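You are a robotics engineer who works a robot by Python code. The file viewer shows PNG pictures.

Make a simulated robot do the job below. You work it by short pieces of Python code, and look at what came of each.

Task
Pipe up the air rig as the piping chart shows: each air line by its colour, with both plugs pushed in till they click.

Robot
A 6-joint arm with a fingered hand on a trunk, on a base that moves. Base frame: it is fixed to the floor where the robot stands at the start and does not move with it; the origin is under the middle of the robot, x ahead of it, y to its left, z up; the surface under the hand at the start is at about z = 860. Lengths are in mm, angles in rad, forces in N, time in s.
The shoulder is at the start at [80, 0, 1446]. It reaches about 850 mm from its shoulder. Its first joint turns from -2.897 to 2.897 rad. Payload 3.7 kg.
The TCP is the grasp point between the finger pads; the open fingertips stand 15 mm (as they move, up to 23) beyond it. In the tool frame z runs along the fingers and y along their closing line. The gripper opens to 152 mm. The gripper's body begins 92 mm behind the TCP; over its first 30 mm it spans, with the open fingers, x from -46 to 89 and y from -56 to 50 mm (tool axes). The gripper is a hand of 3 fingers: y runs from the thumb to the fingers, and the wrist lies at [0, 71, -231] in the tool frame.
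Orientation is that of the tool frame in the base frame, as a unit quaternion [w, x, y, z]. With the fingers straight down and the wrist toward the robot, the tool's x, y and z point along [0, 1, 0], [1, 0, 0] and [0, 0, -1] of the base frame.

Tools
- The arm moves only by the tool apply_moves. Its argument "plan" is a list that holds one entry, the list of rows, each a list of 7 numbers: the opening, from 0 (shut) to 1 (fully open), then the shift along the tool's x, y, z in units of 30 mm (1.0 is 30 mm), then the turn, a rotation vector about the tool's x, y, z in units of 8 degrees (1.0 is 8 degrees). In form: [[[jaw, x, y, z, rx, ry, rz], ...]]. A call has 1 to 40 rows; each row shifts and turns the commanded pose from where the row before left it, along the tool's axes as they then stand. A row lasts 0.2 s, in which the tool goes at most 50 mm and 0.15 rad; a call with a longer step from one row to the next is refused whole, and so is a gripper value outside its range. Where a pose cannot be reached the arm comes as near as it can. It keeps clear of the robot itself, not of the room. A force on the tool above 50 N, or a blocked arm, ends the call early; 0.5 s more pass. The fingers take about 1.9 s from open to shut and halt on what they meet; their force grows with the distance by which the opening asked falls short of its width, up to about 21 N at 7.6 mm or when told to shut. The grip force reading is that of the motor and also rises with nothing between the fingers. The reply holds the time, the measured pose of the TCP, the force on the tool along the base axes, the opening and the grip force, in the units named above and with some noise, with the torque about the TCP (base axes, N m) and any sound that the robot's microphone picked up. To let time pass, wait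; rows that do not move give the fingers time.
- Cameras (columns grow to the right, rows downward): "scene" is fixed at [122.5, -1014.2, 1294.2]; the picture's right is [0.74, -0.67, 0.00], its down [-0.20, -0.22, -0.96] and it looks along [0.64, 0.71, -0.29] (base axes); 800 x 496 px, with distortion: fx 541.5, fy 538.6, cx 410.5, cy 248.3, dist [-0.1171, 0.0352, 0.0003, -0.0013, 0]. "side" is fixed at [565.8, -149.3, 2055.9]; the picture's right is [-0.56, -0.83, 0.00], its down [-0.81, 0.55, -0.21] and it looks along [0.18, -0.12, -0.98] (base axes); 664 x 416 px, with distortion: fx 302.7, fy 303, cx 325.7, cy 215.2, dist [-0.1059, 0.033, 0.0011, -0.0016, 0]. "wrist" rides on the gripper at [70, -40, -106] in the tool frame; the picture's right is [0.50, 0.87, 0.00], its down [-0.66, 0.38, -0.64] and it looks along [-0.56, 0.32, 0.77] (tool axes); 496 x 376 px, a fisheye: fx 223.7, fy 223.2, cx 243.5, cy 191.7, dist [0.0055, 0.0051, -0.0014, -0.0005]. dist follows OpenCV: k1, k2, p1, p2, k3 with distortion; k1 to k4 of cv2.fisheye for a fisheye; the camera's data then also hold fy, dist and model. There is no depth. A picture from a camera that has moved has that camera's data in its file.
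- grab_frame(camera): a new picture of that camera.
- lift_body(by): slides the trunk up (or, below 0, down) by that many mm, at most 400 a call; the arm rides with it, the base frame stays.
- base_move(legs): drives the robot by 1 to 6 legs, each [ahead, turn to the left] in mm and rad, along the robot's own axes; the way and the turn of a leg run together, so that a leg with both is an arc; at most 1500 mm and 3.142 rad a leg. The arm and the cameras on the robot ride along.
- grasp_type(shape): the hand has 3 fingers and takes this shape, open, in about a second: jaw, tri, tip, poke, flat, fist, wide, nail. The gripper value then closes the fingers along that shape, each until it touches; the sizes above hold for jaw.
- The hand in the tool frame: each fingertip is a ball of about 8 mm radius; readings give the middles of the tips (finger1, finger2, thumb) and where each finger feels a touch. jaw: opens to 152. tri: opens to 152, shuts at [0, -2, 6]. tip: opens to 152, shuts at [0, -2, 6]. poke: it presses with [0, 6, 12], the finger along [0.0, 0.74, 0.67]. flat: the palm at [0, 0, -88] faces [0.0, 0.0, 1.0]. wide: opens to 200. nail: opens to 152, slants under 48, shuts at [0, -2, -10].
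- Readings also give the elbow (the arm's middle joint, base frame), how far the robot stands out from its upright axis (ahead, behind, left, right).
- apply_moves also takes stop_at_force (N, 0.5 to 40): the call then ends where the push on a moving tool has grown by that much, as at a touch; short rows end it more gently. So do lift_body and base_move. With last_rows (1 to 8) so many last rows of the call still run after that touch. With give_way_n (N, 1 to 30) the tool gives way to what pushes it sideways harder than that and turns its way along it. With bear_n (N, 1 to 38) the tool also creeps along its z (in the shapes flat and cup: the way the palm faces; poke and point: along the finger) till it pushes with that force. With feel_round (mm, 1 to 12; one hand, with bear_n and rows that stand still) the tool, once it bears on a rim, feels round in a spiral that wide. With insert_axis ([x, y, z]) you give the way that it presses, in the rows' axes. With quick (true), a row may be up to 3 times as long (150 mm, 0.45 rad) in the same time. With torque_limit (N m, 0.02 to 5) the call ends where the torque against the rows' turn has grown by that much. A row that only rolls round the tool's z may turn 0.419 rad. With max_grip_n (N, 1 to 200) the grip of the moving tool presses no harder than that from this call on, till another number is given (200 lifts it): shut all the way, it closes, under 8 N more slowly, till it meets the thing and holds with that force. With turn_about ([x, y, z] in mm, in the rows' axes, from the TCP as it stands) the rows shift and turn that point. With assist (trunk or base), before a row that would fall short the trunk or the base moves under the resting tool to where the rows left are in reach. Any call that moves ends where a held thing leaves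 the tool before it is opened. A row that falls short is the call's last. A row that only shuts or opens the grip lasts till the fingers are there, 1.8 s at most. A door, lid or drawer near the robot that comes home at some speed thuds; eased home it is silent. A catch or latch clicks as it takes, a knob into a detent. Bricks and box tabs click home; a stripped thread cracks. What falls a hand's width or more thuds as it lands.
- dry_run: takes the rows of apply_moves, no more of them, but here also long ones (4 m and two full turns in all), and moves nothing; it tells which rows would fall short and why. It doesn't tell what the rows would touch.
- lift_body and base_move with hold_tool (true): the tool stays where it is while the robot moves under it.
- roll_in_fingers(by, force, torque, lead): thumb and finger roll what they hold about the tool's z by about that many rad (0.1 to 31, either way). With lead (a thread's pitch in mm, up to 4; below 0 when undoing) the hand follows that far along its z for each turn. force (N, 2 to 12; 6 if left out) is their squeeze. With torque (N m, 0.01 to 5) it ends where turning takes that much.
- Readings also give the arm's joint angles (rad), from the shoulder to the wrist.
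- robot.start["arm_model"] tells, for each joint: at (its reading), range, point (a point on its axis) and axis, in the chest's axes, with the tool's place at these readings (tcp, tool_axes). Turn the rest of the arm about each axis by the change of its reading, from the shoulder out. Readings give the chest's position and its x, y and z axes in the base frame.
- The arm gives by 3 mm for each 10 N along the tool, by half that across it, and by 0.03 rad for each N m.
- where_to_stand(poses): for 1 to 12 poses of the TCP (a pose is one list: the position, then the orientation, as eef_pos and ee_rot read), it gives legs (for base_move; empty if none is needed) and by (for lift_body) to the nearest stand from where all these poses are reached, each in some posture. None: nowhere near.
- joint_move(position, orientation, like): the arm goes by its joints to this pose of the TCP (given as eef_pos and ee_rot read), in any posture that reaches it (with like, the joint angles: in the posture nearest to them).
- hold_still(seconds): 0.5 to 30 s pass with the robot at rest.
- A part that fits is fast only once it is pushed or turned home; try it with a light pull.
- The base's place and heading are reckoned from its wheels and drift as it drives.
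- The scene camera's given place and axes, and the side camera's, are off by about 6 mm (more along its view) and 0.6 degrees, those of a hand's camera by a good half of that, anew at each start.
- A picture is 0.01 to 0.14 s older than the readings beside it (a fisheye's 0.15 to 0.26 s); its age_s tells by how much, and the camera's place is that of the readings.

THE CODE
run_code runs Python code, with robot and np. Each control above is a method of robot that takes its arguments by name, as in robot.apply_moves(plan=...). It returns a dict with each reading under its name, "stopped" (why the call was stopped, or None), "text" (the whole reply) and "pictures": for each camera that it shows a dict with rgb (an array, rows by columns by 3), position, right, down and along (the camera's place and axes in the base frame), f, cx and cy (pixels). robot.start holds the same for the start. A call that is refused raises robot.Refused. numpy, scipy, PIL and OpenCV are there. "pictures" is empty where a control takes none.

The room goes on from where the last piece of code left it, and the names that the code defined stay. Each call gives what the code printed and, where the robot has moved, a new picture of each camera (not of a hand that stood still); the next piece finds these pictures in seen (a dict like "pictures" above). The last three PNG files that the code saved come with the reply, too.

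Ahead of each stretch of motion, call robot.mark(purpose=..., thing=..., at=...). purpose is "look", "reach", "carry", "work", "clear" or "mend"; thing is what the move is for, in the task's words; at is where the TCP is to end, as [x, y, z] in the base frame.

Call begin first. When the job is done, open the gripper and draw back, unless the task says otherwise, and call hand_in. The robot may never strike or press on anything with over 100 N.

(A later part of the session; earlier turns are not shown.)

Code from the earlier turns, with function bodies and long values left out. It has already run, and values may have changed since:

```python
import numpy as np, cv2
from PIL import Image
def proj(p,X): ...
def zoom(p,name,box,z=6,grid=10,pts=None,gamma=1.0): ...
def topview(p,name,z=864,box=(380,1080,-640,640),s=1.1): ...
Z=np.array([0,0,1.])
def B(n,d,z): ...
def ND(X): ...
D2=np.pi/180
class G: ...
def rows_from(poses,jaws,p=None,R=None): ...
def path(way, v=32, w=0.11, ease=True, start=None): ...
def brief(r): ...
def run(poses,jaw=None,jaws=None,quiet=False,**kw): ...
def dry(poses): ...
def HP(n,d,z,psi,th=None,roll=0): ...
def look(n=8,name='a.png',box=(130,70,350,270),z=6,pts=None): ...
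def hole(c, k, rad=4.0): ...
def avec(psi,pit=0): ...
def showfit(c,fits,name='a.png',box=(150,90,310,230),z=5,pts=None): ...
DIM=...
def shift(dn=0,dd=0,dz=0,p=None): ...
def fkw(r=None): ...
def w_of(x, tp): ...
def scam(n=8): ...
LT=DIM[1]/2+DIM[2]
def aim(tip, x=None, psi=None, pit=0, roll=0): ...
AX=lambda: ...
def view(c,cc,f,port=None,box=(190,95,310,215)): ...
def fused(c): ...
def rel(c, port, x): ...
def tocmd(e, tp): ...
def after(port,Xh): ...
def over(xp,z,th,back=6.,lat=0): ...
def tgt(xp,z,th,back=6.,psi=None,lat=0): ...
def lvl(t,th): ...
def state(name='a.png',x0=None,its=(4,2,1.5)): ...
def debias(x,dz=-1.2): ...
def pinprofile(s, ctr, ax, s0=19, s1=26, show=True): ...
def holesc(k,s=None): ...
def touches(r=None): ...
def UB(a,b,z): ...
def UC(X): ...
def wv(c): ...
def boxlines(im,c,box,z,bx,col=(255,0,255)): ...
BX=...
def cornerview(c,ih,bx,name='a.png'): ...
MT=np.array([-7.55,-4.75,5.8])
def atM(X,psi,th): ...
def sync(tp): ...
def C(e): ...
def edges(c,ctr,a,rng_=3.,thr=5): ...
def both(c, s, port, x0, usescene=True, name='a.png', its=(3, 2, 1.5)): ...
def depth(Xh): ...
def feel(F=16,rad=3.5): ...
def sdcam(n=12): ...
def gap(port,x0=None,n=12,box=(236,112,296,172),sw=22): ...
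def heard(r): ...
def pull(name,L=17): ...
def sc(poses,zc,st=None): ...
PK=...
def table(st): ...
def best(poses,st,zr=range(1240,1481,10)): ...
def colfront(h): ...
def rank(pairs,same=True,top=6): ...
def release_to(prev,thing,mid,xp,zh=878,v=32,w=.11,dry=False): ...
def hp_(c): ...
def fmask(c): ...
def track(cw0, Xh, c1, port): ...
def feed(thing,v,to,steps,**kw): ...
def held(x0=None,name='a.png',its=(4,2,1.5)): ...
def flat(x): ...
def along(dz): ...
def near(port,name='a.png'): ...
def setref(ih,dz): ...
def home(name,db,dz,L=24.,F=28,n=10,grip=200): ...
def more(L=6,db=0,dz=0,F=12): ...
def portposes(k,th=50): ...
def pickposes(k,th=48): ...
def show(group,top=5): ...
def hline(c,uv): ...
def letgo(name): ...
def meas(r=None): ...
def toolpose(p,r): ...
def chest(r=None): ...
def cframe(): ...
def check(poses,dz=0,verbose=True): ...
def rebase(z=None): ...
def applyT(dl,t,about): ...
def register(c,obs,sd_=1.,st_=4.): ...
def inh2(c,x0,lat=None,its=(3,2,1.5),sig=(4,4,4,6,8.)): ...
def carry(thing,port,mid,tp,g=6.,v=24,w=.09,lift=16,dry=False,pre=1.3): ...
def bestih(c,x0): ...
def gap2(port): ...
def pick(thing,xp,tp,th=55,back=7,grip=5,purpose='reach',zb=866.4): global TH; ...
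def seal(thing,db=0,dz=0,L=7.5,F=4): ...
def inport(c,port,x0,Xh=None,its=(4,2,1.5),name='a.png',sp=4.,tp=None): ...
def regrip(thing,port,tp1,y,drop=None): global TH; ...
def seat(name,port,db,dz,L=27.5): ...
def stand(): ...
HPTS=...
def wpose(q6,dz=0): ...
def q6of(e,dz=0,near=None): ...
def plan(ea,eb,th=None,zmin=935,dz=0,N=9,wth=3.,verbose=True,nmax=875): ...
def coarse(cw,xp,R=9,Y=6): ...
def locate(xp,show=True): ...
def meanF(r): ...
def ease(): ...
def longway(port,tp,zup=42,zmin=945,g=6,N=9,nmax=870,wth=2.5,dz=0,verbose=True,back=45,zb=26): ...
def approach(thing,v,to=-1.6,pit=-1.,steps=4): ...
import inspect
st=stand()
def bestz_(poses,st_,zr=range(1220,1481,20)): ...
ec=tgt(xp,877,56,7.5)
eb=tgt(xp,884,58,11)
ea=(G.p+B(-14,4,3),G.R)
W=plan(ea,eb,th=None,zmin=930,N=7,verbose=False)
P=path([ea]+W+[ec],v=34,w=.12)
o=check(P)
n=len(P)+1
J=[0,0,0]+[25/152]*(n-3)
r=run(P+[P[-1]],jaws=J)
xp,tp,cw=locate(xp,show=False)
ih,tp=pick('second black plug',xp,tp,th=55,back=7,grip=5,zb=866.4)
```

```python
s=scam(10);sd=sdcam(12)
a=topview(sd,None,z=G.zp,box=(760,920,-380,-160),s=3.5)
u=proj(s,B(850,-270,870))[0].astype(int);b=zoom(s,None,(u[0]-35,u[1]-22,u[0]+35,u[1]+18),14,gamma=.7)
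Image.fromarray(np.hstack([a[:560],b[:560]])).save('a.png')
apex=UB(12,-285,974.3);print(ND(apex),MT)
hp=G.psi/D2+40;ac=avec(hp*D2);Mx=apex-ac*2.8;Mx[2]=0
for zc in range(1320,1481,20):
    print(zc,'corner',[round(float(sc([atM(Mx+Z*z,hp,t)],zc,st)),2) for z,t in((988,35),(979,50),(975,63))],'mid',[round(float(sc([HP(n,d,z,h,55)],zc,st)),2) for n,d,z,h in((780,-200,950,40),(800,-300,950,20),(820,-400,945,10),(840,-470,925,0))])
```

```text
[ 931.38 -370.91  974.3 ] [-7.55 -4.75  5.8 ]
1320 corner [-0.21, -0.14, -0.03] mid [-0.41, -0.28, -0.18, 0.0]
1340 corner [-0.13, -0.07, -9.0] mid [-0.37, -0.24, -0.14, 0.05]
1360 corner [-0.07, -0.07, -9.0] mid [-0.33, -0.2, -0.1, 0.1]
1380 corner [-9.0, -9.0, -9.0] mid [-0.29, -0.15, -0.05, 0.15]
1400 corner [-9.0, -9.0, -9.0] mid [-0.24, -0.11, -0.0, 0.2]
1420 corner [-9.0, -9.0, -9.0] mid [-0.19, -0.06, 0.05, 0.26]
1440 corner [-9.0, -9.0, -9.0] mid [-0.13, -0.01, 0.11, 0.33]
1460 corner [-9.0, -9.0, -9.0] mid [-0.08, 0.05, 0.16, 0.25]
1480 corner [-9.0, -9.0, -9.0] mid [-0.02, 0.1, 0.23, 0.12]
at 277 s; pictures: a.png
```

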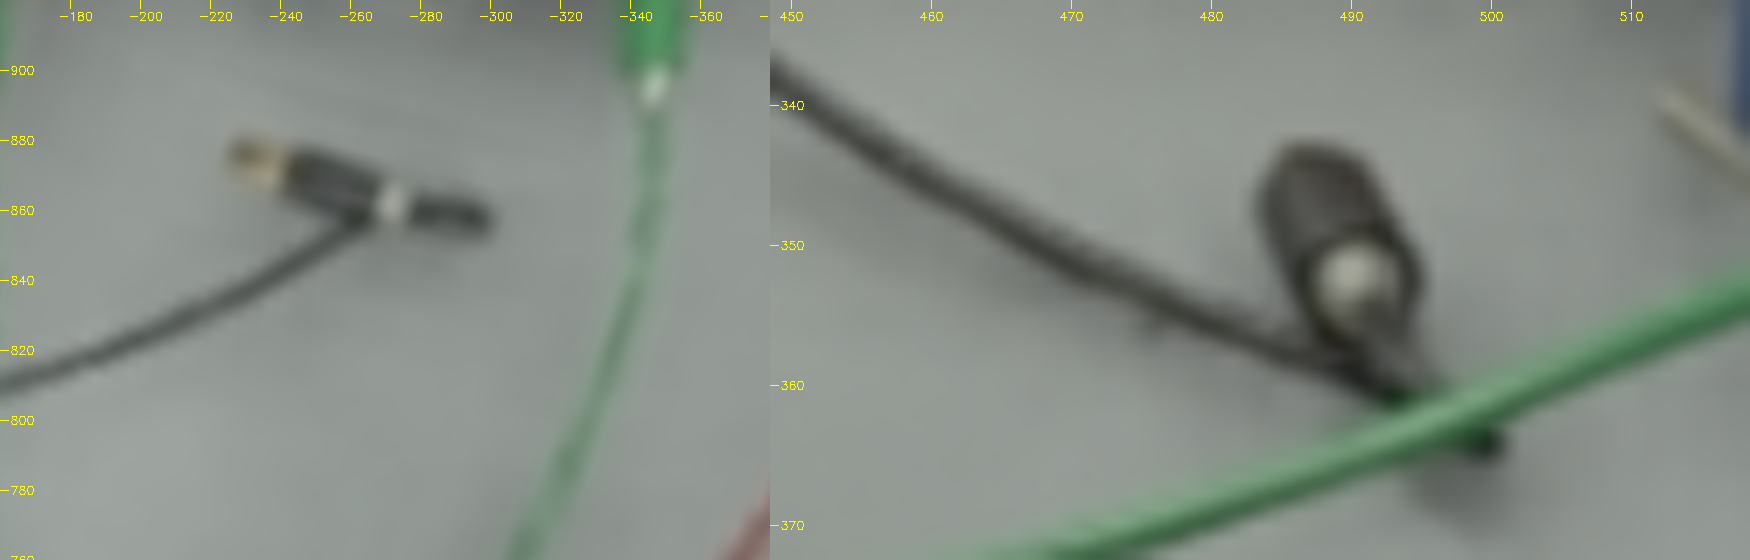

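```python
for z in(905,920,935):
    print(z,[round(float(sc([HP(n,d,z,h,55)],1477.7,st)),2) for n,d,h in((600,90,110),(640,40,90),(680,-50,65),(710,-150,42),(740,-260,22),(770,-370,8),(810,-460,2),(850,-476,0))])
    print(z,[round(float(sc([HP(n,d,z,h,55)],1477.7,st)),2) for n,d,h in((610,110,105),(680,70,80),(730,-10,55),(750,-120,30),(760,-240,12),(775,-370,3),(810,-460,0),(850,-476,0))])
for zc in(1335,1350,1400,1440,1478):print(zc,[round(float(sc([HP(n,-476,z,0,55)],zc,st)),2) for n,z in((830,915),(850,912),(860,907),(875,907))])
for k,b,h in(('vacL',-155,-40),('supR',-95,40),('supL',35,-40),('valR',105,40)):
    ap=UB(12,b,974.3);hp=G.psi/D2+h;ac=avec(hp*D2);Mx=ap-ac*2.8;Mx[2]=0
    print(k,[(zc,round(float(sc([atM(Mx+Z*z,hp,t) for z,t in((988,35),(979,50),(975,63))],zc,st)),2)) for zc in(1340,1400,1440,1478)])
```

```text
905 [-0.05, -0.01, 0.02, 0.06, 0.14, 0.25, 0.15, -9.0]
905 [0.01, 0.13, 0.24, 0.32, 0.33, 0.31, 0.2, -9.0]
920 [-0.11, -0.06, -0.03, 0.02, 0.09, 0.21, 0.25, -0.06]
920 [-0.04, 0.09, 0.2, 0.28, 0.29, 0.27, 0.29, -0.06]
935 [-0.16, -0.11, -0.07, -0.03, 0.05, 0.16, 0.32, 0.11]
935 [-0.09, 0.04, 0.16, 0.24, 0.24, 0.22, 0.34, 0.11]
1335 [0.04, 0.09, 0.13, 0.16]
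1350 [0.08, 0.13, 0.17, 0.2]
1400 [0.21, 0.27, 0.31, 0.28]
1440 [0.3, 0.21, 0.13, 0.02]
1478 [0.06, -9.0, -9.0, -9.0]
vacL [(1340, 0.22), (1400, 0.39), (1440, 0.52), (1478, 0.64)]
supR [(1340, -0.34), (1400, -0.19), (1440, -0.08), (1478, 0.05)]
supL [(1340, 0.34), (1400, 0.53), (1440, 0.66), (1478, 0.59)]
valR [(1340, -0.14), (1400, -0.0), (1440, 0.11), (1478, 0.22)]
at 277 s; pictures: none, as the robot has not moved
```

```python
print(HPTS.round(0));print(BX)
def boxdist(X,bx):
    u=np.array([UC(x) for x in X]);lo=np.array(bx[0::2]);hi=np.array(bx[1::2]);return np.linalg.norm(np.maximum(0,np.maximum(lo-u,u-hi)),axis=1)
def clr(e):
    W=e[0]+HPTS[:,:3]@e[1].T;return {k:(round(float((boxdist(W,b)-HPTS[:,3]).min()),1),int((boxdist(W,b)-HPTS[:,3]).argmin())) for k,b in BX.items() if (boxdist(W,b)-HPTS[:,3]).min()<30}
for k,b in(('vacL',-155),('supL',35)):
  for h in(-30,-35,-40,-45):
    ap=UB(12,b,974.3);hp=G.psi/D2+h;ac=avec(hp*D2);Mx=ap-ac*2.8;Mx[2]=0
    print(k,h,clr(atM(Mx+Z*975.2,hp,63)),clr(atM(Mx+Z*975.2,hp,72)))
print([k for k in vars(G)])
```

```text
[[   0.    0.    6.   26.]
 [  70.  -40. -106.   24.]
 [   0.   71. -231.   58.]
 [   0.    0. -110.   55.]
 [   0.  -55.  -43.   14.]
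 [  47.   27.  -43.   14.]
 [ -47.   27.  -43.   14.]]
{'sup': [12, 82, -95, 35, 864.3, 974.3], 'val': [12, 82, 105, 275, 864.3, 974.3], 'vac': [12, 82, -285, -155, 864.3, 974.3], 'pad': [12, 82, -430, -350, 864.3, 974.3], 'c1': [12, 92, 505, 575, 864.3, 947], 'c2': [12, 92, 325, 395, 864.3, 947]}
vacL -30 {'sup': (10.6, 4), 'vac': (-17.2, 0)} {'sup': (9.9, 4), 'vac': (-16.7, 0)}
vacL -35 {'sup': (4.9, 4), 'vac': (-17.2, 0)} {'sup': (3.9, 4), 'vac': (-16.7, 0)}
vacL -40 {'sup': (-0.8, 4), 'vac': (-17.2, 0)} {'sup': (-2.3, 4), 'vac': (-16.7, 0)}
vacL -45 {'sup': (-5.6, 4), 'vac': (-17.2, 0)} {'sup': (-8.6, 4), 'vac': (-16.7, 0)}
supL -30 {'sup': (-17.2, 0), 'val': (10.7, 4)} {'sup': (-16.7, 0), 'val': (10.0, 4)}
supL -35 {'sup': (-17.2, 0), 'val': (4.9, 4)} {'sup': (-16.7, 0), 'val': (3.9, 4)}
supL -40 {'sup': (-17.2, 0), 'val': (-0.8, 4)} {'sup': (-16.7, 0), 'val': (-2.3, 4)}
supL -45 {'sup': (-17.2, 0), 'val': (-5.6, 4)} {'sup': (-16.7, 0), 'val': (-8.6, 4)}
['__module__', '__firstlineno__', '__static_attributes__', '__dict__', '__weakref__', '__doc__', 'r', 'p', 'R', 'jaw', 'X', 'we', 'SC', 'SD', 'vc', 'zp', 'sdX', 'psi', 'ch', 'chest', 'head', 'ih', 'off', 'offR', 'cal_seated', 'bench', 'lat', 'last', 'i0', 'o', 'ref', 'corr', 'pb', 'ihn', 'T', 'oc']
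at 277 s; pictures: none, as the robot has not moved
```

```python
ap=UB(12,-285,974.3)
for h in(20,25,30):
    hp=G.psi/D2+h;ac=avec(hp*D2);Mx=ap-ac*4.5;Mx[2]=0
    print(h,clr(atM(Mx+Z*975.2,hp,63)))
    for zc in(1320,1340,1360,1380,1400,1420):print('  ',zc,[round(float(sc([atM(Mx+Z*z-ac*b,hp,t)],zc,st)),2) for z,t,b in((992,55,35),(990,55,0),(983,55,0),(975,58,0),(975,63,0))])
for zc in(1340,1400,1440,1478):print(zc,'bench',[round(float(sc([HP(n,d,867,h,55)],zc,st)),2) for n,d,h in((700,-500,0),(730,-510,0),(730,-510,-20),(760,-540,0),(760,-540,-15))])
for h in(-30,-10,10,30,60):print(h,[round(float(sc([HP(n,d,905,h,55)],1477.7,st)),2) for n,d in((620,50),(620,-50),(620,-150),(620,-250),(640,-350),(690,-440),(760,-476))])
```

```text
20 {'vac': (-17.2, 0), 'pad': (23.4, 6)}
   1320 [-0.2, -0.12, -0.11, -0.06, -0.02]
   1340 [-0.16, -0.08, -0.07, -0.02, 0.02]
   1360 [-0.12, -0.04, -0.02, 0.02, 0.07]
   1380 [-0.08, 0.01, 0.03, 0.07, 0.11]
   1400 [-0.03, 0.06, 0.08, 0.12, 0.16]
   1420 [0.02, 0.11, 0.14, 0.18, 0.22]
25 {'vac': (-17.2, 0), 'pad': (17.8, 6)}
   1320 [-0.23, -0.15, -0.13, -0.09, -0.05]
   1340 [-0.19, -0.11, -0.09, -0.05, -0.01]
   1360 [-0.14, -0.06, -0.04, -0.0, 0.04]
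   1380 [-0.1, -0.01, 0.01, 0.05, 0.09]
   1400 [-0.05, 0.04, 0.06, 0.11, 0.15]
   1420 [0.01, 0.11, 0.13, 0.17, 0.14]
30 {'vac': (-17.2, 0), 'pad': (12.0, 6)}
   1320 [-0.24, -0.17, -0.15, -0.11, -0.08]
   1340 [-0.2, -0.12, -0.11, -0.07, -0.03]
   1360 [-0.15, -0.07, -0.05, -0.01, 0.03]
   1380 [-0.1, -0.02, 0.01, 0.05, 0.09]
   1400 [-0.04, 0.05, 0.08, 0.11, 0.06]
   1420 [0.03, 0.1, 0.06, -0.06, -9.0]
1340 bench [-0.08, -0.01, 0.18, 0.09, 0.2]
1400 bench [0.1, 0.18, 0.34, 0.08, 0.37]
1440 bench [0.26, 0.14, 0.46, -9.0, 0.19]
1478 bench [-9.0, -9.0, 0.28, -9.0, -9.0]
-30 [0.12, 0.16, 0.49, 0.52, 0.52, 0.53, 0.6]
-10 [0.48, 0.57, 0.45, 0.29, 0.18, 0.25, 0.41]
10 [0.7, 0.51, 0.31, 0.03, -0.02, 0.11, 0.01]
30 [0.67, 0.51, 0.04, -0.13, -0.11, 0.04, -9.0]
60 [0.38, 0.04, -0.17, -0.22, -0.07, -9.0, -9.0]
at 277 s; pictures: none, as the robot has not moved
```

```python
for h in(15,20,25):
    hp=G.psi/D2+h;ac=avec(hp*D2);Mx=ap-ac*4.5;Mx[2]=0
    for zc in(1430,1440,1450,1460,1478):print(h,zc,[round(float(sc([atM(Mx+Z*z-ac*b,hp,t)],zc,st)),2) for z,t,b in((992,55,35),(990,55,0),(983,55,0),(975,58,0),(975,63,0))])
print(G.psi/D2)
wp=[(583,108,880,119),(606,85,897,92),(625,20,905,55),(630,-100,908,15),(630,-240,910,-8),(660,-380,915,-8),(730,-450,930,0),(810,-430,970,12)]
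for zc in(1420,1478):print(zc,[round(float(sc([HP(*w,55)],zc,st)),2) for w in wp])
```

```text
15 1430 [0.08, 0.17, 0.19, 0.23, 0.28]
15 1440 [0.1, 0.2, 0.22, 0.27, 0.31]
15 1450 [0.13, 0.23, 0.25, 0.29, 0.27]
15 1460 [0.16, 0.26, 0.28, 0.24, 0.22]
15 1478 [0.21, 0.24, 0.2, 0.15, 0.11]
20 1430 [0.05, 0.14, 0.17, 0.22, 0.24]
20 1440 [0.08, 0.18, 0.2, 0.22, 0.19]
20 1450 [0.11, 0.21, 0.22, 0.17, 0.13]
20 1460 [0.14, 0.2, 0.17, 0.1, 0.05]
20 1478 [0.21, 0.1, 0.04, -9.0, -9.0]
25 1430 [0.04, 0.14, 0.17, 0.12, 0.07]
25 1440 [0.08, 0.16, 0.12, 0.05, -0.03]
25 1450 [0.11, 0.11, 0.06, -0.07, -9.0]
25 1460 [0.15, 0.03, -0.05, -9.0, -9.0]
25 1478 [0.08, -9.0, -9.0, -9.0, -9.0]
0.37111836685806004
1420 [-0.18, -0.08, 0.2, 0.4, 0.16, -0.0, -0.0, -0.05]
1478 [0.04, 0.09, 0.35, 0.55, 0.31, 0.16, 0.17, 0.12]
at 277 s; pictures: none, as the robot has not moved
```

```python
sync(tp);G.off=G.off+Z*.7
wp=[(583,108,881,118,56),(608,84,899,92,58),(648,15,917,55,57),(678,-110,926,18,55),(688,-250,928,-3,55),(703,-380,928,-5,56),(755,-452,928,0,56)]
P0=[shift(0,0,z) for z in(.5,1.2,2.5,5)]
P=P0+path([C(HP(*w)) for w in wp],v=24,w=.09,start=P0[-1]);o=check(P);print(o[:,6].round(2))
robot.mark(purpose='carry',thing='second black plug to PAD VAC',at=list(map(float,P[-1][0])))
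r=run(P+[P[-1]])
ih,tp=held();print(bestih(look(12,name=None),G.ih))
```

```text
rows 42 min margin 0.02 min elbow z 1135.0 min q4 1.0 max dq 0.13 end [ 0.33  0.32  1.13  0.74 -1.78 -0.32]
[0.08 0.08 0.07 0.06 0.05 0.03 0.02 0.03 0.04 0.06 0.08 0.11 0.13 0.16 0.18 0.21 0.24 0.28 0.31 0.34 0.36 0.38 0.4  0.41 0.43 0.43 0.41 0.38 0.36
 0.34 0.33 0.31 0.26 0.23 0.2  0.19 0.18 0.17 0.18 0.2  0.22 0.23]
t 283.6 stop None ND [691.26 -57.06 935.5 ] err [-64.43 395.04  -5.15] 0.587 F [-0.09  0.28 -0.1 ] w 12.6 4.8 tips [[4.6, 3.1, 5.3], [-13.4, 8.0, 5.7], [-0.1, -15.3, 5.7]] q [-0.531, -0.325, 0.0, 1.84, 0.792, -1.637, -0.08] chest z 1477.3
   > touch: [[-1.1, -0.7, 8.6], [-12.0, 2.7, 6.1], [-4.6, -10.9, 6.3]]
   > joints allow a turn about the tool's z of: [1.396, -3.142]
ref [689.66 -57.85 923.21] in hand [ 8.26 -1.35 -3.06 -1.33 -4.1 ] +- [0.7  0.3  0.51 0.86 1.34] -> axis z 920.28 pitch -3.3 tips [[8.2, -0.4, 12.9], [1.0, -13.6, 1.9], [0.9, 13.2, 1.8]] touch [[7.0, 0.1, 5.4], [0.5, -8.3, 0.5], [0.4, 7.1, 0.1]]
[ 8.34 -1.38 -3.08 -1.42 -4.29]
at 284 s; pictures: scene, wrist, side, a.png
```

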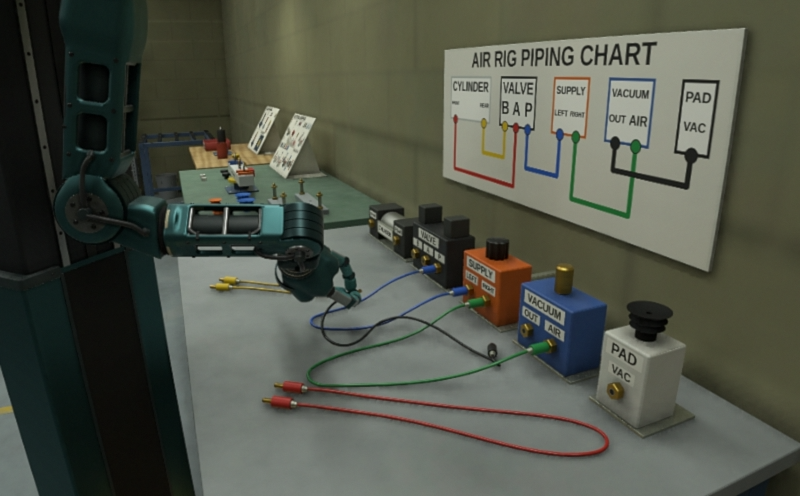

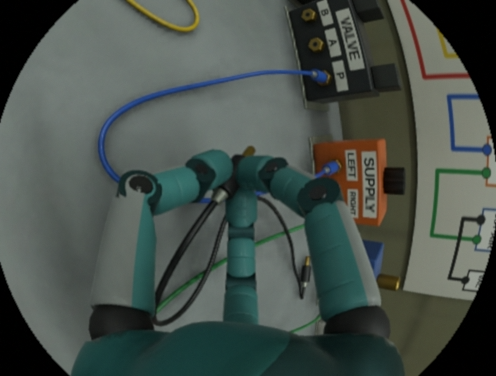

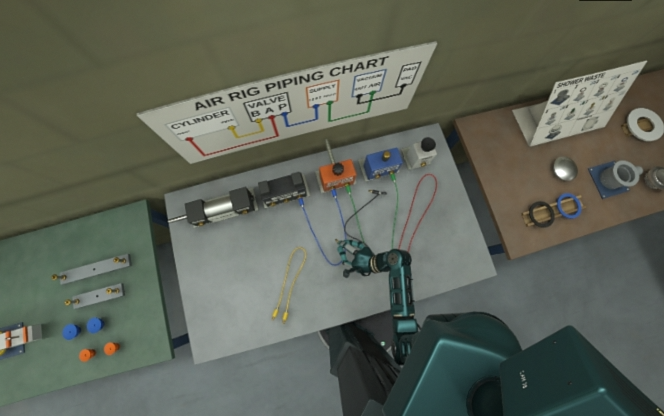

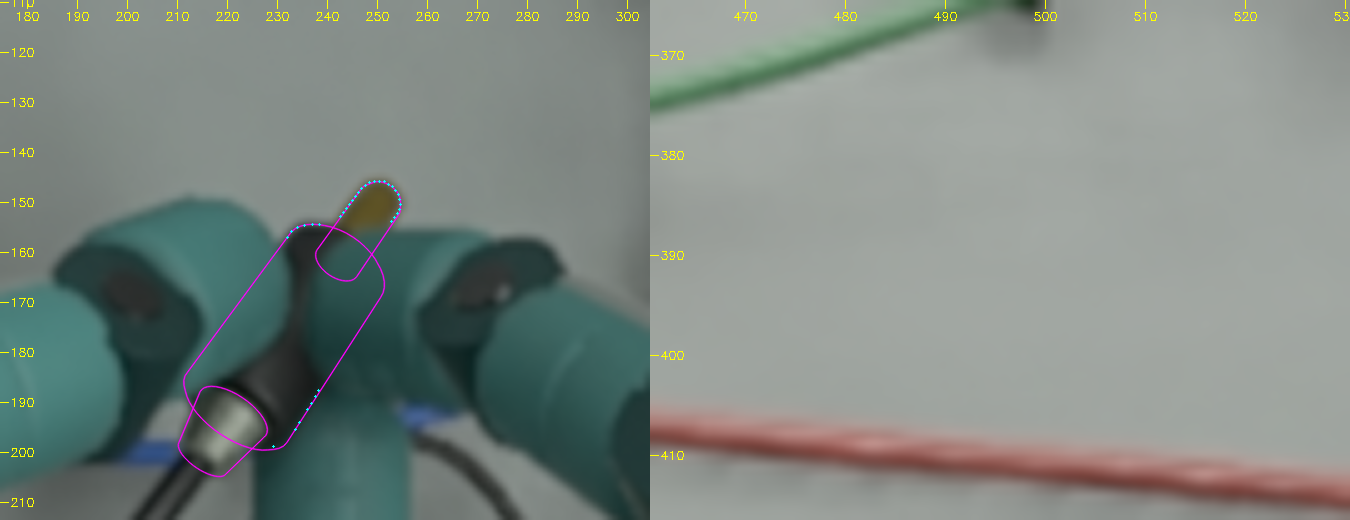

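```python
def run(poses,jaw=None,jaws=None,quiet=False,**kw):
    if jaws is None:
        j=G.jaw if jaw is None else jaw/152;jaws=[j]*len(poses)
    rows=rows_from(poses,jaws);short=False
    for i in range(0,len(rows),40):
        r=robot.apply_moves(plan=[rows[i:i+40]],**kw);G.r=r
        sh=[l for l in r['text'].split('\n') if 'short' in l or 'not reach' in l or 'commanded pose' in l]
        k=min(i+40,len(rows))-1
        if not r['stopped'] and (sh or np.linalg.norm(meas(r)[0]-poses[k][0])>30):print('SHORT',r['text']);short=True
        if r['stopped'] or short:break
    G.jaw=jaws[-1];G.p,G.R=poses[-1]
    if not quiet:brief(r)
    if r['stopped'] or short:G.p,G.R=meas(r)
    return r
G.p,G.R=meas();print(G.r['text'])
tp=fused(look(8,name=None));sync(tp)
print(ND(G.off))
wp=[(735,-140,932,20,55),(765,-250,940,5,56),(772,-370,940,0,57),(795,-452,935,0,57)]
P=path([C(HP(*w)) for w in wp],v=24,w=.09);o=check(P);print(o[:,6].round(2),o[:,1].round(2));dry(P)
```

```text
t: 283.6
eef_pos: [638.7, -267.3, 935.5]
ee_rot: [0.056, 0.812, 0.348, 0.465]
force: [0.0, 0.3, -0.1]
wrist_torque: [0.0, -0.03, -0.02]
grip_width: 12.6
grip_force: 4.8
shape: jaw
fingertips: [[4.6, 3.1, 5.3], [-13.4, 8.0, 5.7], [-0.1, -15.3, 5.7]]
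touch: [[-1.1, -0.7, 8.6], [-12.0, 2.7, 6.1], [-4.6, -10.9, 6.3]]
joint angles: [-0.531, -0.325, 0.0, 1.84, 0.792, -1.637, -0.08]
elbow: [266.8, -238.8, 1141.8]
joints allow a turn about the tool's z of: [1.396, -3.142]
trunk travel left (down, up): [-839.0, 1.0]
robot x, y, heading: [292.9, -210.2, -1.074]
stands out: [296.0, 268.0, 304.0, 304.0]
chest position: [296.1, -208.3, 1477.3]
chest axes: [[0.4742, -0.8804, 0.0003], [0.8804, 0.4742, 0.0001], [-0.0002, 0.0002, 1.0]]
[1.18 0.51 0.85]
rows 20 min margin 0.25 min elbow z 1135.0 min q4 1.05 max dq 0.13 end [ 0.24  0.38  1.05  0.77 -1.7  -0.28]
[0.37 0.37 0.36 0.35 0.34 0.34 0.33 0.33 0.33 0.34 0.31 0.29 0.27 0.26 0.26 0.25 0.26 0.28 0.3  0.31] [-0.32 -0.31 -0.28 -0.26 -0.24 -0.22 -0.19 -0.17 -0.14 -0.12 -0.08 -0.04  0.    0.05  0.1   0.16  0.23  0.31  0.36  0.38]
every row is in reach
fingertips at the last pose, as now bent (base frame): [[625.0, -678.0, 949.0], [614.0, -689.0, 937.0], [623.0, -663.0, 938.0]]
at 284 s; pictures: scene, wrist, side
```

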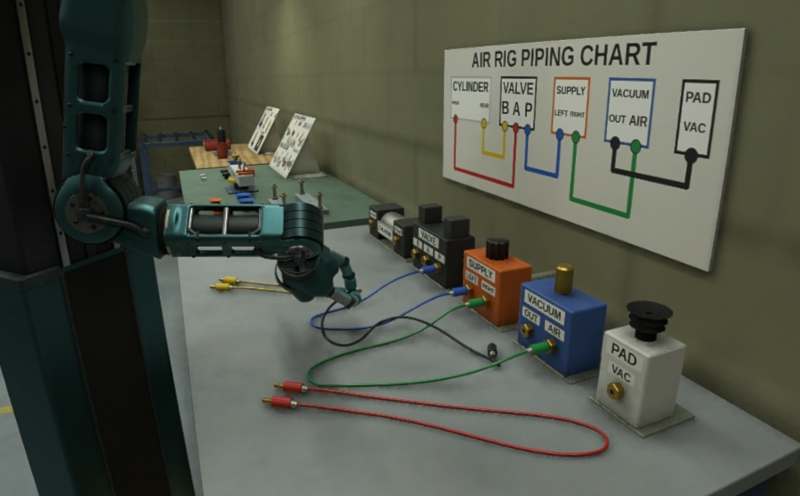

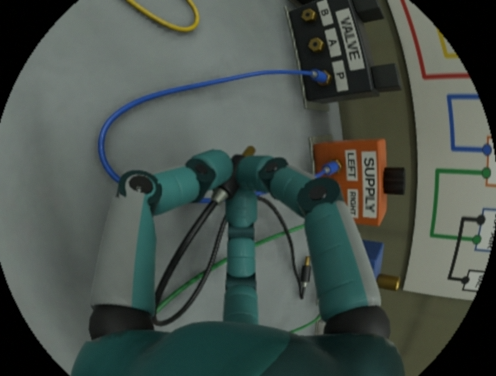

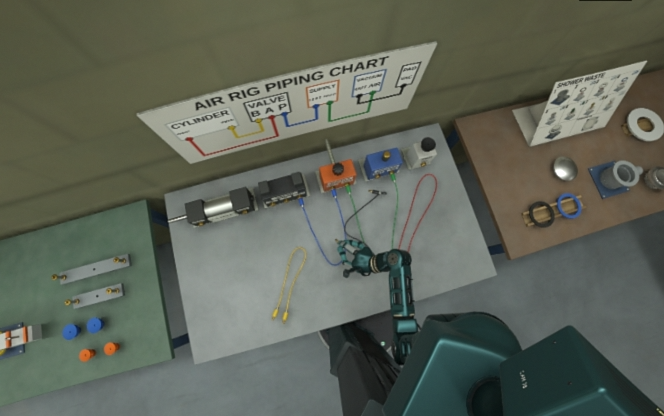

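```python
robot.mark(purpose='carry',thing='second black plug to PAD VAC',at=list(map(float,P[-1][0])))
r=run(P+[P[-1]])
ih,tp=held(ih);print(bestih(look(12,name=None),ih))
sd=sdcam(8);topview(sd,'b.png',box=(520,1000,-600,100),s=1.6);
```

```text
t 288.3 stop None ND [ 795.14 -451.99  948.7 ] err [-1.32 -0.49  1.41] 0.009 F [ 0.07  0.76 -0.3 ] w 12.1 4.6 tips [[4.6, 3.1, 5.3], [-13.4, 8.0, 5.7], [-0.1, -15.3, 5.7]] q [0.25, 0.384, 0.0, 1.049, 0.766, -1.705, -0.279] chest z 1477.3
   > touch: [[-1.6, -1.1, 9.2], [-12.4, 1.7, 7.5], [-4.9, -11.1, 6.8]]
   > joints allow a turn about the tool's z of: [3.142, -2.618]
ref [ 793.77 -452.61  936.47] in hand [ 8.57 -1.28 -3.26 -0.74 -4.1 ] +- [0.6  0.29 0.5  0.77 1.2 ] -> axis z 933.46 pitch -2.4 tips [[8.2, -0.4, 12.9], [1.0, -13.6, 1.9], [0.9, 13.2, 1.8]] touch [[7.1, 0.2, 4.6], [1.1, -7.7, -1.0], [0.6, 7.2, -0.5]]
[ 8.38 -1.25 -3.18 -0.53 -3.86]
at 288 s; pictures: scene, wrist, side, a.png, b.png
```

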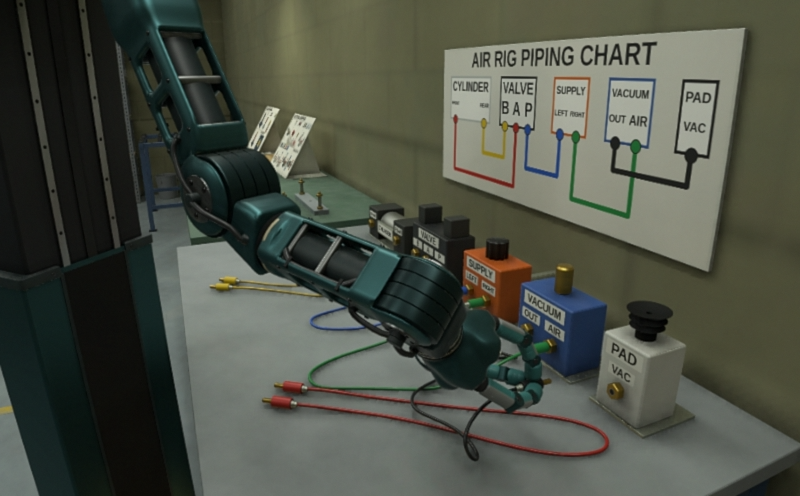

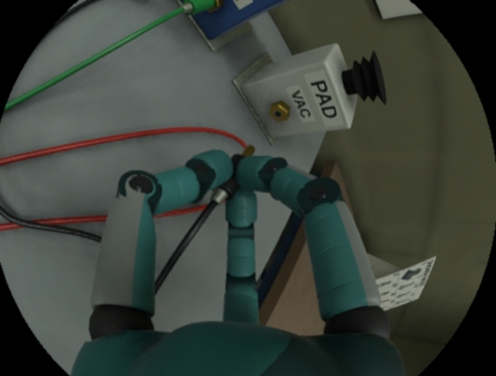

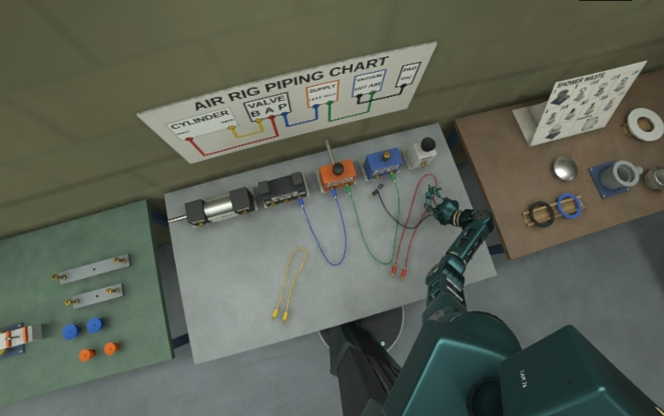

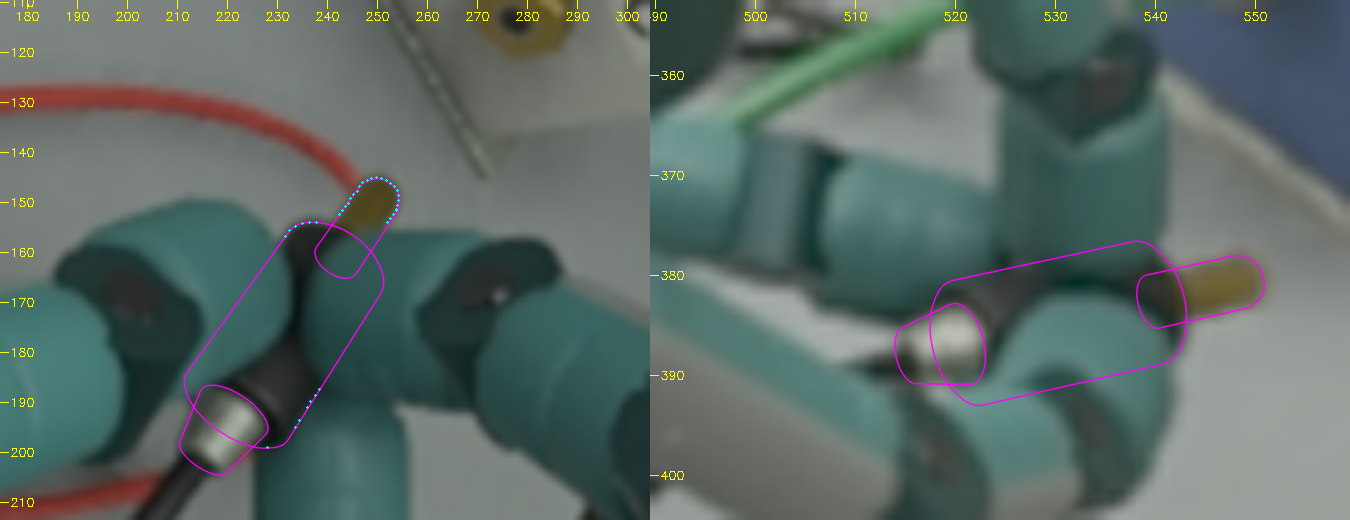

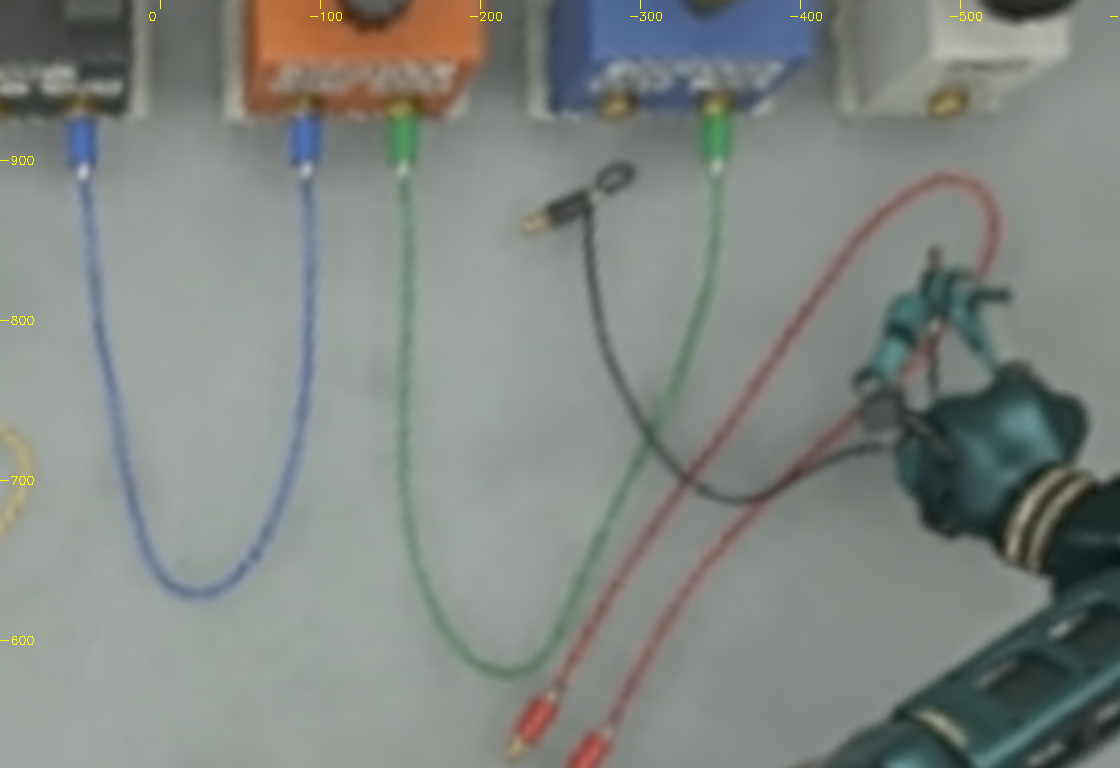

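```python
print(LT,DIM);G.ih=ih
hp=G.psi/D2+27;ac=avec(hp*D2);lc=np.cross(Z,ac);apex=UB(12,-285,974.3);Mx=apex-ac*3.8+lc*.5;Mx[2]=0
sync(tp)
eh=atM(Mx-ac*10+Z*996,hp,58)
way=[HP(835,-432,968,8,60),HP(880,-400,993,20,60),eh]
P=path([C(e) for e in way],v=22,w=.08)
for dz in(-50,-58):o=check(P,dz=dz);print(o[:,6].round(2))
print([clr(e) for e in P[4::2]]);ct,ax=w_of(ih,eh);print(ND(ct),(ct+ax*LT)[2])
```

```text
30.062516404220972 [ 7.73 28.54 15.79  3.35]
rows 10 min margin 0.06 min elbow z 1120.0 min q4 0.73 max dq 0.13 end [-0.04  0.78  0.73  0.75 -1.88 -0.39]
[0.16 0.14 0.13 0.11 0.08 0.06 0.07 0.09 0.11 0.12]
rows 10 min margin 0.04 min elbow z 1112.0 min q4 0.77 max dq 0.12 end [-0.04  0.77  0.77  0.76 -1.91 -0.36]
[0.13 0.12 0.11 0.09 0.06 0.04 0.04 0.06 0.08 0.09]
[{}, {'vac': (26.3, 0)}, {'vac': (4.5, 0)}]
[ 927.15 -374.37  992.38] 991.7986221329014
at 288 s; pictures: none, as the robot has not moved
```

```python
hp=G.psi/D2+26;ac=avec(hp*D2);lc=np.cross(Z,ac);Mx=apex-ac*4+lc*.5;Mx[2]=0
eh=atM(Mx-ac*6+Z*994,hp,58)
robot.mark(purpose='carry',thing='second black plug, to seat it in the fingers',at=list(map(float,eh[0])))
r=robot.lift_body(by=-57.,hold_tool=True);G.r=r;brief(r);G.chest[2]-=57
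print('fk-meas',ND(fkw()[0]-meas()[0]))
G.p,G.R=meas();tp=fused(look(6,name=None));sync(tp)
way=[HP(835,-432,968,8,60),HP(880,-400,994,20,60),eh]
P=path([C(e) for e in way],v=22,w=.08);o=check(P);dry(P)
```

```text
t 289.9 stop None ND [ 795.24 -451.96  948.5 ] err [-1.22 -0.46  1.21] 0.009 F [-0.79 -0.47 -0.3 ] w 12.1 5.2 tips [[4.6, 3.1, 5.3], [-13.4, 8.0, 5.7], [-0.5, -15.7, 5.1]] q [0.25, 0.353, 0.0, 1.318, 0.805, -1.873, -0.106] chest z 1421.4
   > touch: [[-1.4, -0.8, 8.8], [-12.3, 1.9, 7.8], [-4.7, -11.2, 7.4]]
fk-meas [-1.34 -2.01 -0.54]
rows 11 min margin 0.03 min elbow z 1113.0 min q4 0.79 max dq 0.11 end [-0.04  0.76  0.79  0.76 -1.91 -0.33]
every row is in reach
fingertips at the last pose, as now bent (base frame): [[771.0, -638.0, 1006.0], [767.0, -652.0, 994.0], [762.0, -626.0, 995.0]]
at 290 s; pictures: scene, wrist, side
```

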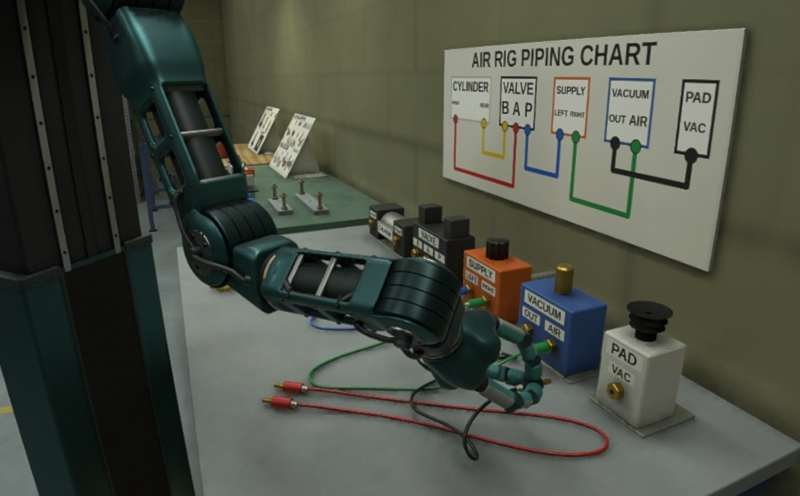

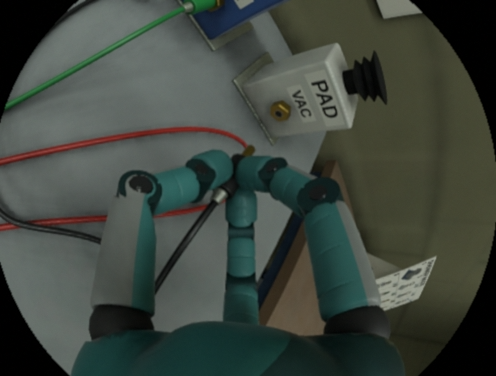

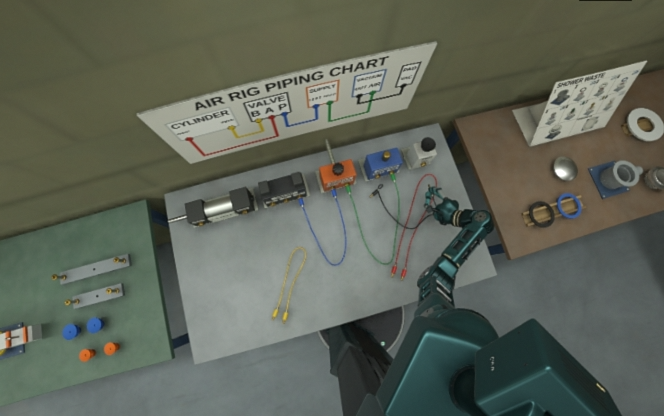

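```python
G.chest[2]=1421.2
r=run(P+[P[-1]])
c=look(12,name=None);ih=bestih(c,G.ih);G.ih=ih;tp=fused(c);ct,ax=w_of(ih,tp);M_=tp[0]+tp[1]@MT
print(ih,'tips mid-apex: along %.1f left %.1f up %.1f'%((M_-apex)@ac,(M_-apex)@lc,(M_-apex)[2]),'plug z',ct[2])
cornerview(c,ih,BX['vac'])
```

```text
t 292.8 stop None ND [ 922.03 -373.12 1001.5 ] err [-1.13  1.51 -3.63] 0.005 F [ 0.76 -0.07  0.1 ] w 12.7 4.9 tips [[4.2, 2.0, 4.6], [-14.2, 7.7, 4.6], [-0.1, -15.2, 5.7]] q [-0.04, 0.752, 0.0, 0.792, 0.757, -1.899, -0.335] chest z 1421.4
   > touch: [[-2.9, -0.6, 7.3], [-11.6, 2.3, 6.1], [-4.9, -10.7, 6.7]]
   > joints allow a turn about the tool's z of: [3.142, -2.793]
[10.26 -1.91 -7.38 -3.75 -2.67] tips mid-apex: along -10.0 left 2.4 up 16.1 plug z 982.7116393422482
at 293 s; pictures: scene, wrist, side, a.png
```

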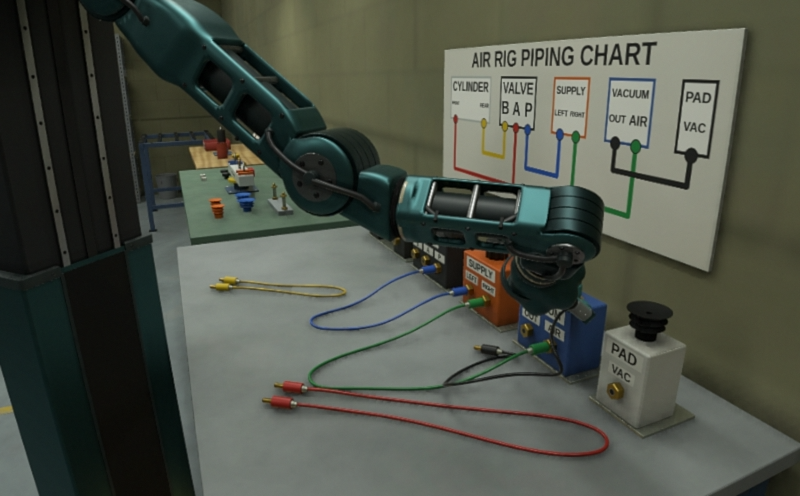

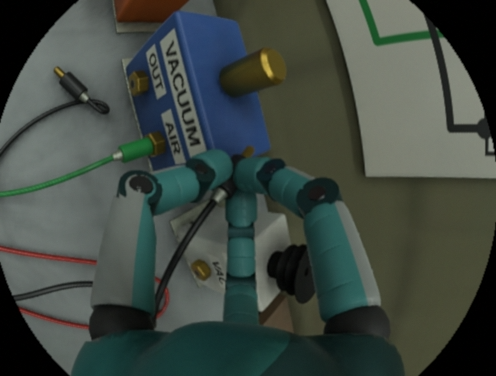

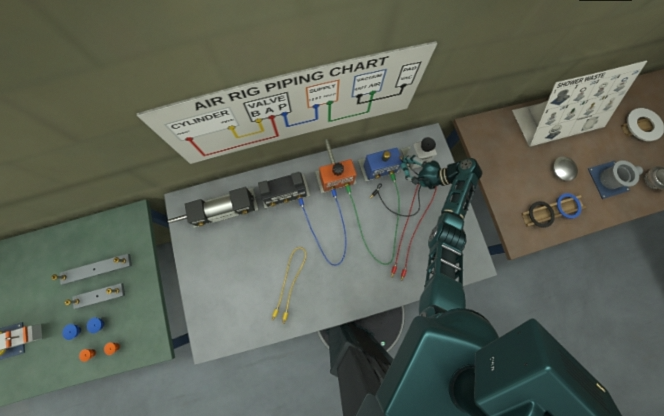

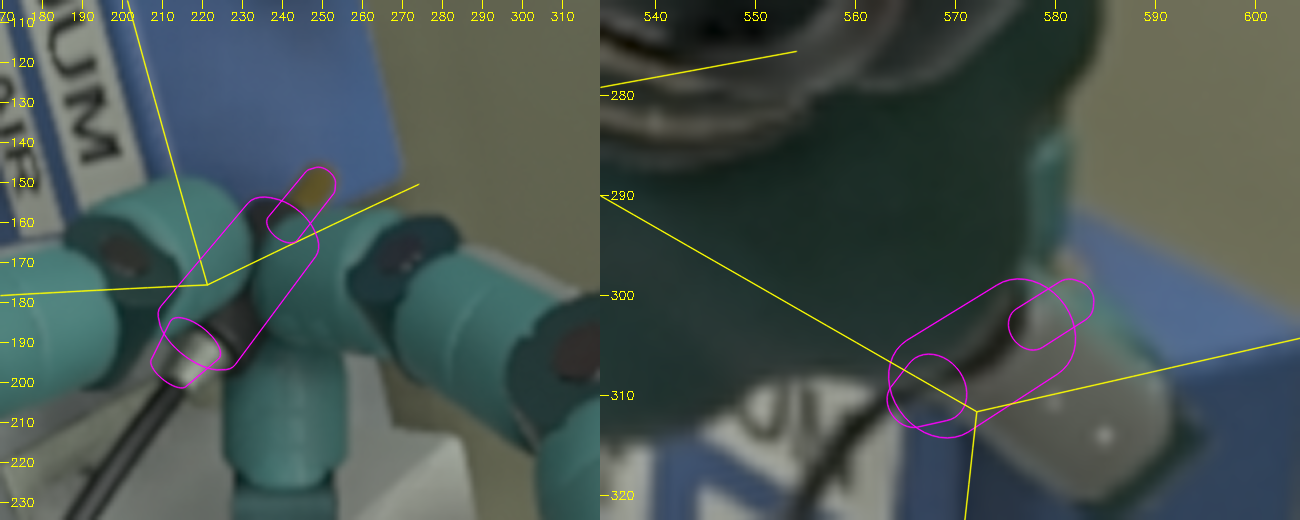

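```python
c=look(16,name=None);tp=fused(c);w=wv(c)
for x0 in([8.4,-1.3,-3.5,-.5,-4],[8.4,-1.3,-4.5,-.5,-4]):
    cc,f,t_=inh2(c,np.array(x0),its=(2,1.5,1.5),sig=(1.,2,2,3,4.));print(f[0],f[2],t_.round(1).tolist())
box=np.array((110,0,310,200));im=zoom(w,None,box,5,gamma=.7)
a0,a1,b0,b1,z0,z1=BX['vac'];boxlines(im,w,box,5,BX['vac'],(255,255,0))
t=np.linspace(0,1,20)[:,None]
for p,q in(((a1,b0,z1),(a1,b1,z1)),):
    uv=proj(w,UB(*p)*(1-t)+UB(*q)*t);cv2.polylines(im,[((uv-box[:2]+.5)*5*16).astype(np.int32)],False,(255,255,0),1,cv2.LINE_AA,4)
for k in('OUT','AIR'):
    u=(proj(w,G.X[k])[0]-box[:2]+.5)*5;cv2.drawMarker(im,tuple(u.astype(int)),(0,255,0),cv2.MARKER_CROSS,12,1)
Image.fromarray(im).save('a.png');showfit(cc,[f],'b.png',(190,130,290,215),9)
print(hole(w,'VAC',6),proj(w,G.X['VAC']),ND(w['position']))
```

```text
[ 8.55 -1.43 -3.75 -1.56 -5.74] [0.63 0.28 1.07 0.85 1.99] [[7.1, 0.4, 12.6], [-0.4, -13.8, 1.9], [0.9, 13.1, 1.9]]
[ 8.63 -1.46 -4.19 -1.69 -5.17] [0.62 0.28 0.6  0.8  1.32] [[7.1, 0.4, 12.6], [-0.4, -13.8, 1.9], [0.9, 13.1, 1.9]]
(array([196.28, 272.71]), (np.float64(-2.0), np.float64(-5.25)), np.float32(47.226448)) [[198.45 272.7 ]] [ 830.87 -339.05 1093.44]
at 293 s; pictures: a.png, b.png
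```

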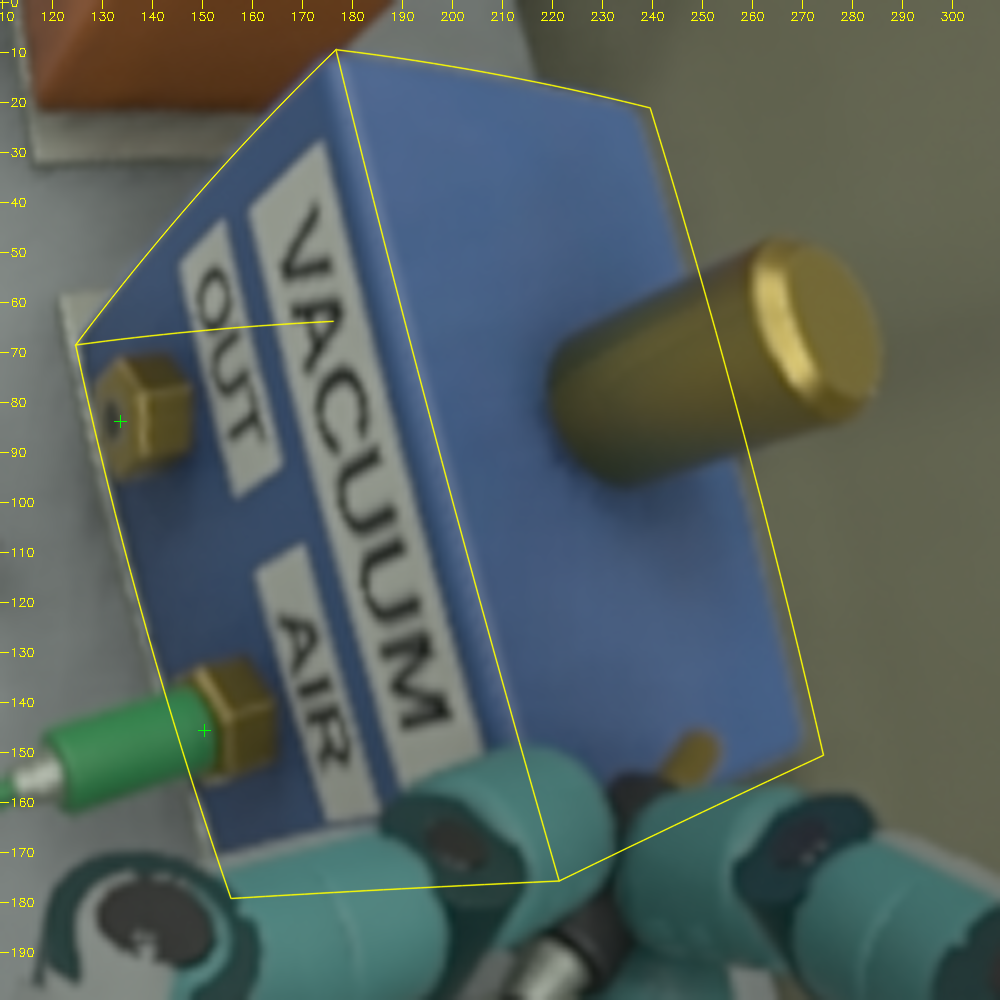

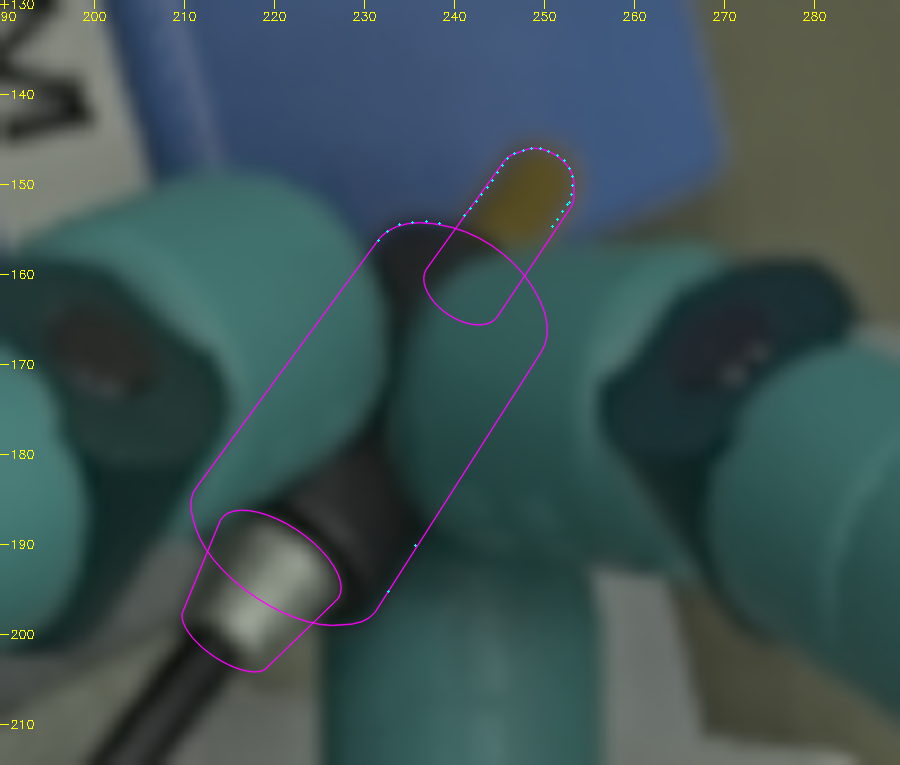

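```python
ih=np.array([8.6,-1.45,-4.,-1.6,-5.4]);G.ih=ih
apt=apex+B(-1,1.7,-.5);Mx=apt-ac*2.2+lc*1.0;Mx[2]=0;sync(tp)
E=[C(atM(Mx-ac*b+Z*z,hp,t)) for b,z,t in((6,990.8,58.5),(3,990.4,59.3),(.8,989.3,60),(0,987.8,60),(0,986.6,60),(0,986.3,60),(0,986.3,60))]
check(E+[C(atM(Mx+Z*975,hp,63))])
robot.mark(purpose='work',thing='seat the black plug deeper in the fingers',at=list(map(float,atM(Mx+Z*975,hp,63)[0])))
r=run(E)
c=look(12,name=None);tp=fused(c);cc,f,t_=inh2(c,ih,its=(2,1.5,1.5),sig=(1.,2,2,3,4.));ct,ax=w_of(f[0],tp);M_=tp[0]+tp[1]@MT
print(f[0],'tips mid-apex: along %.1f left %.1f up %.1f'%((M_-apt)@ac,(M_-apt)@lc,(M_-apt)[2]),'plug z',ct[2]);showfit(cc,[f],'b.png',(190,130,290,215),7)
```

```text
rows 8 min margin 0.11 min elbow z 1197.0 min q4 0.6 max dq 0.12 end [-0.03  0.79  0.6   0.8  -1.78 -0.49]
t 294.7 stop None ND [ 927.78 -370.05 1001.3 ] err [-1.59  0.83  0.28] 0.005 F [ 0.03  0.85 -0.2 ] w 12.8 5.0 tips [[4.2, 2.0, 4.6], [-14.2, 7.7, 4.6], [-0.1, -15.2, 5.7]] q [-0.042, 0.77, 0.0, 0.723, 0.777, -1.855, -0.391] chest z 1421.4
   > touch: [[-1.6, -1.7, 7.5], [-11.8, 1.9, 6.3], [-5.0, -10.8, 7.2]]
   > joints allow a turn about the tool's z of: [0.524, -2.793]
[ 9.09 -1.46 -4.09 -1.73 -5.92] tips mid-apex: along -2.5 left 0.6 up 15.7 plug z 985.3966689718667
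at 295 s; pictures: scene, wrist, side, b.png
```

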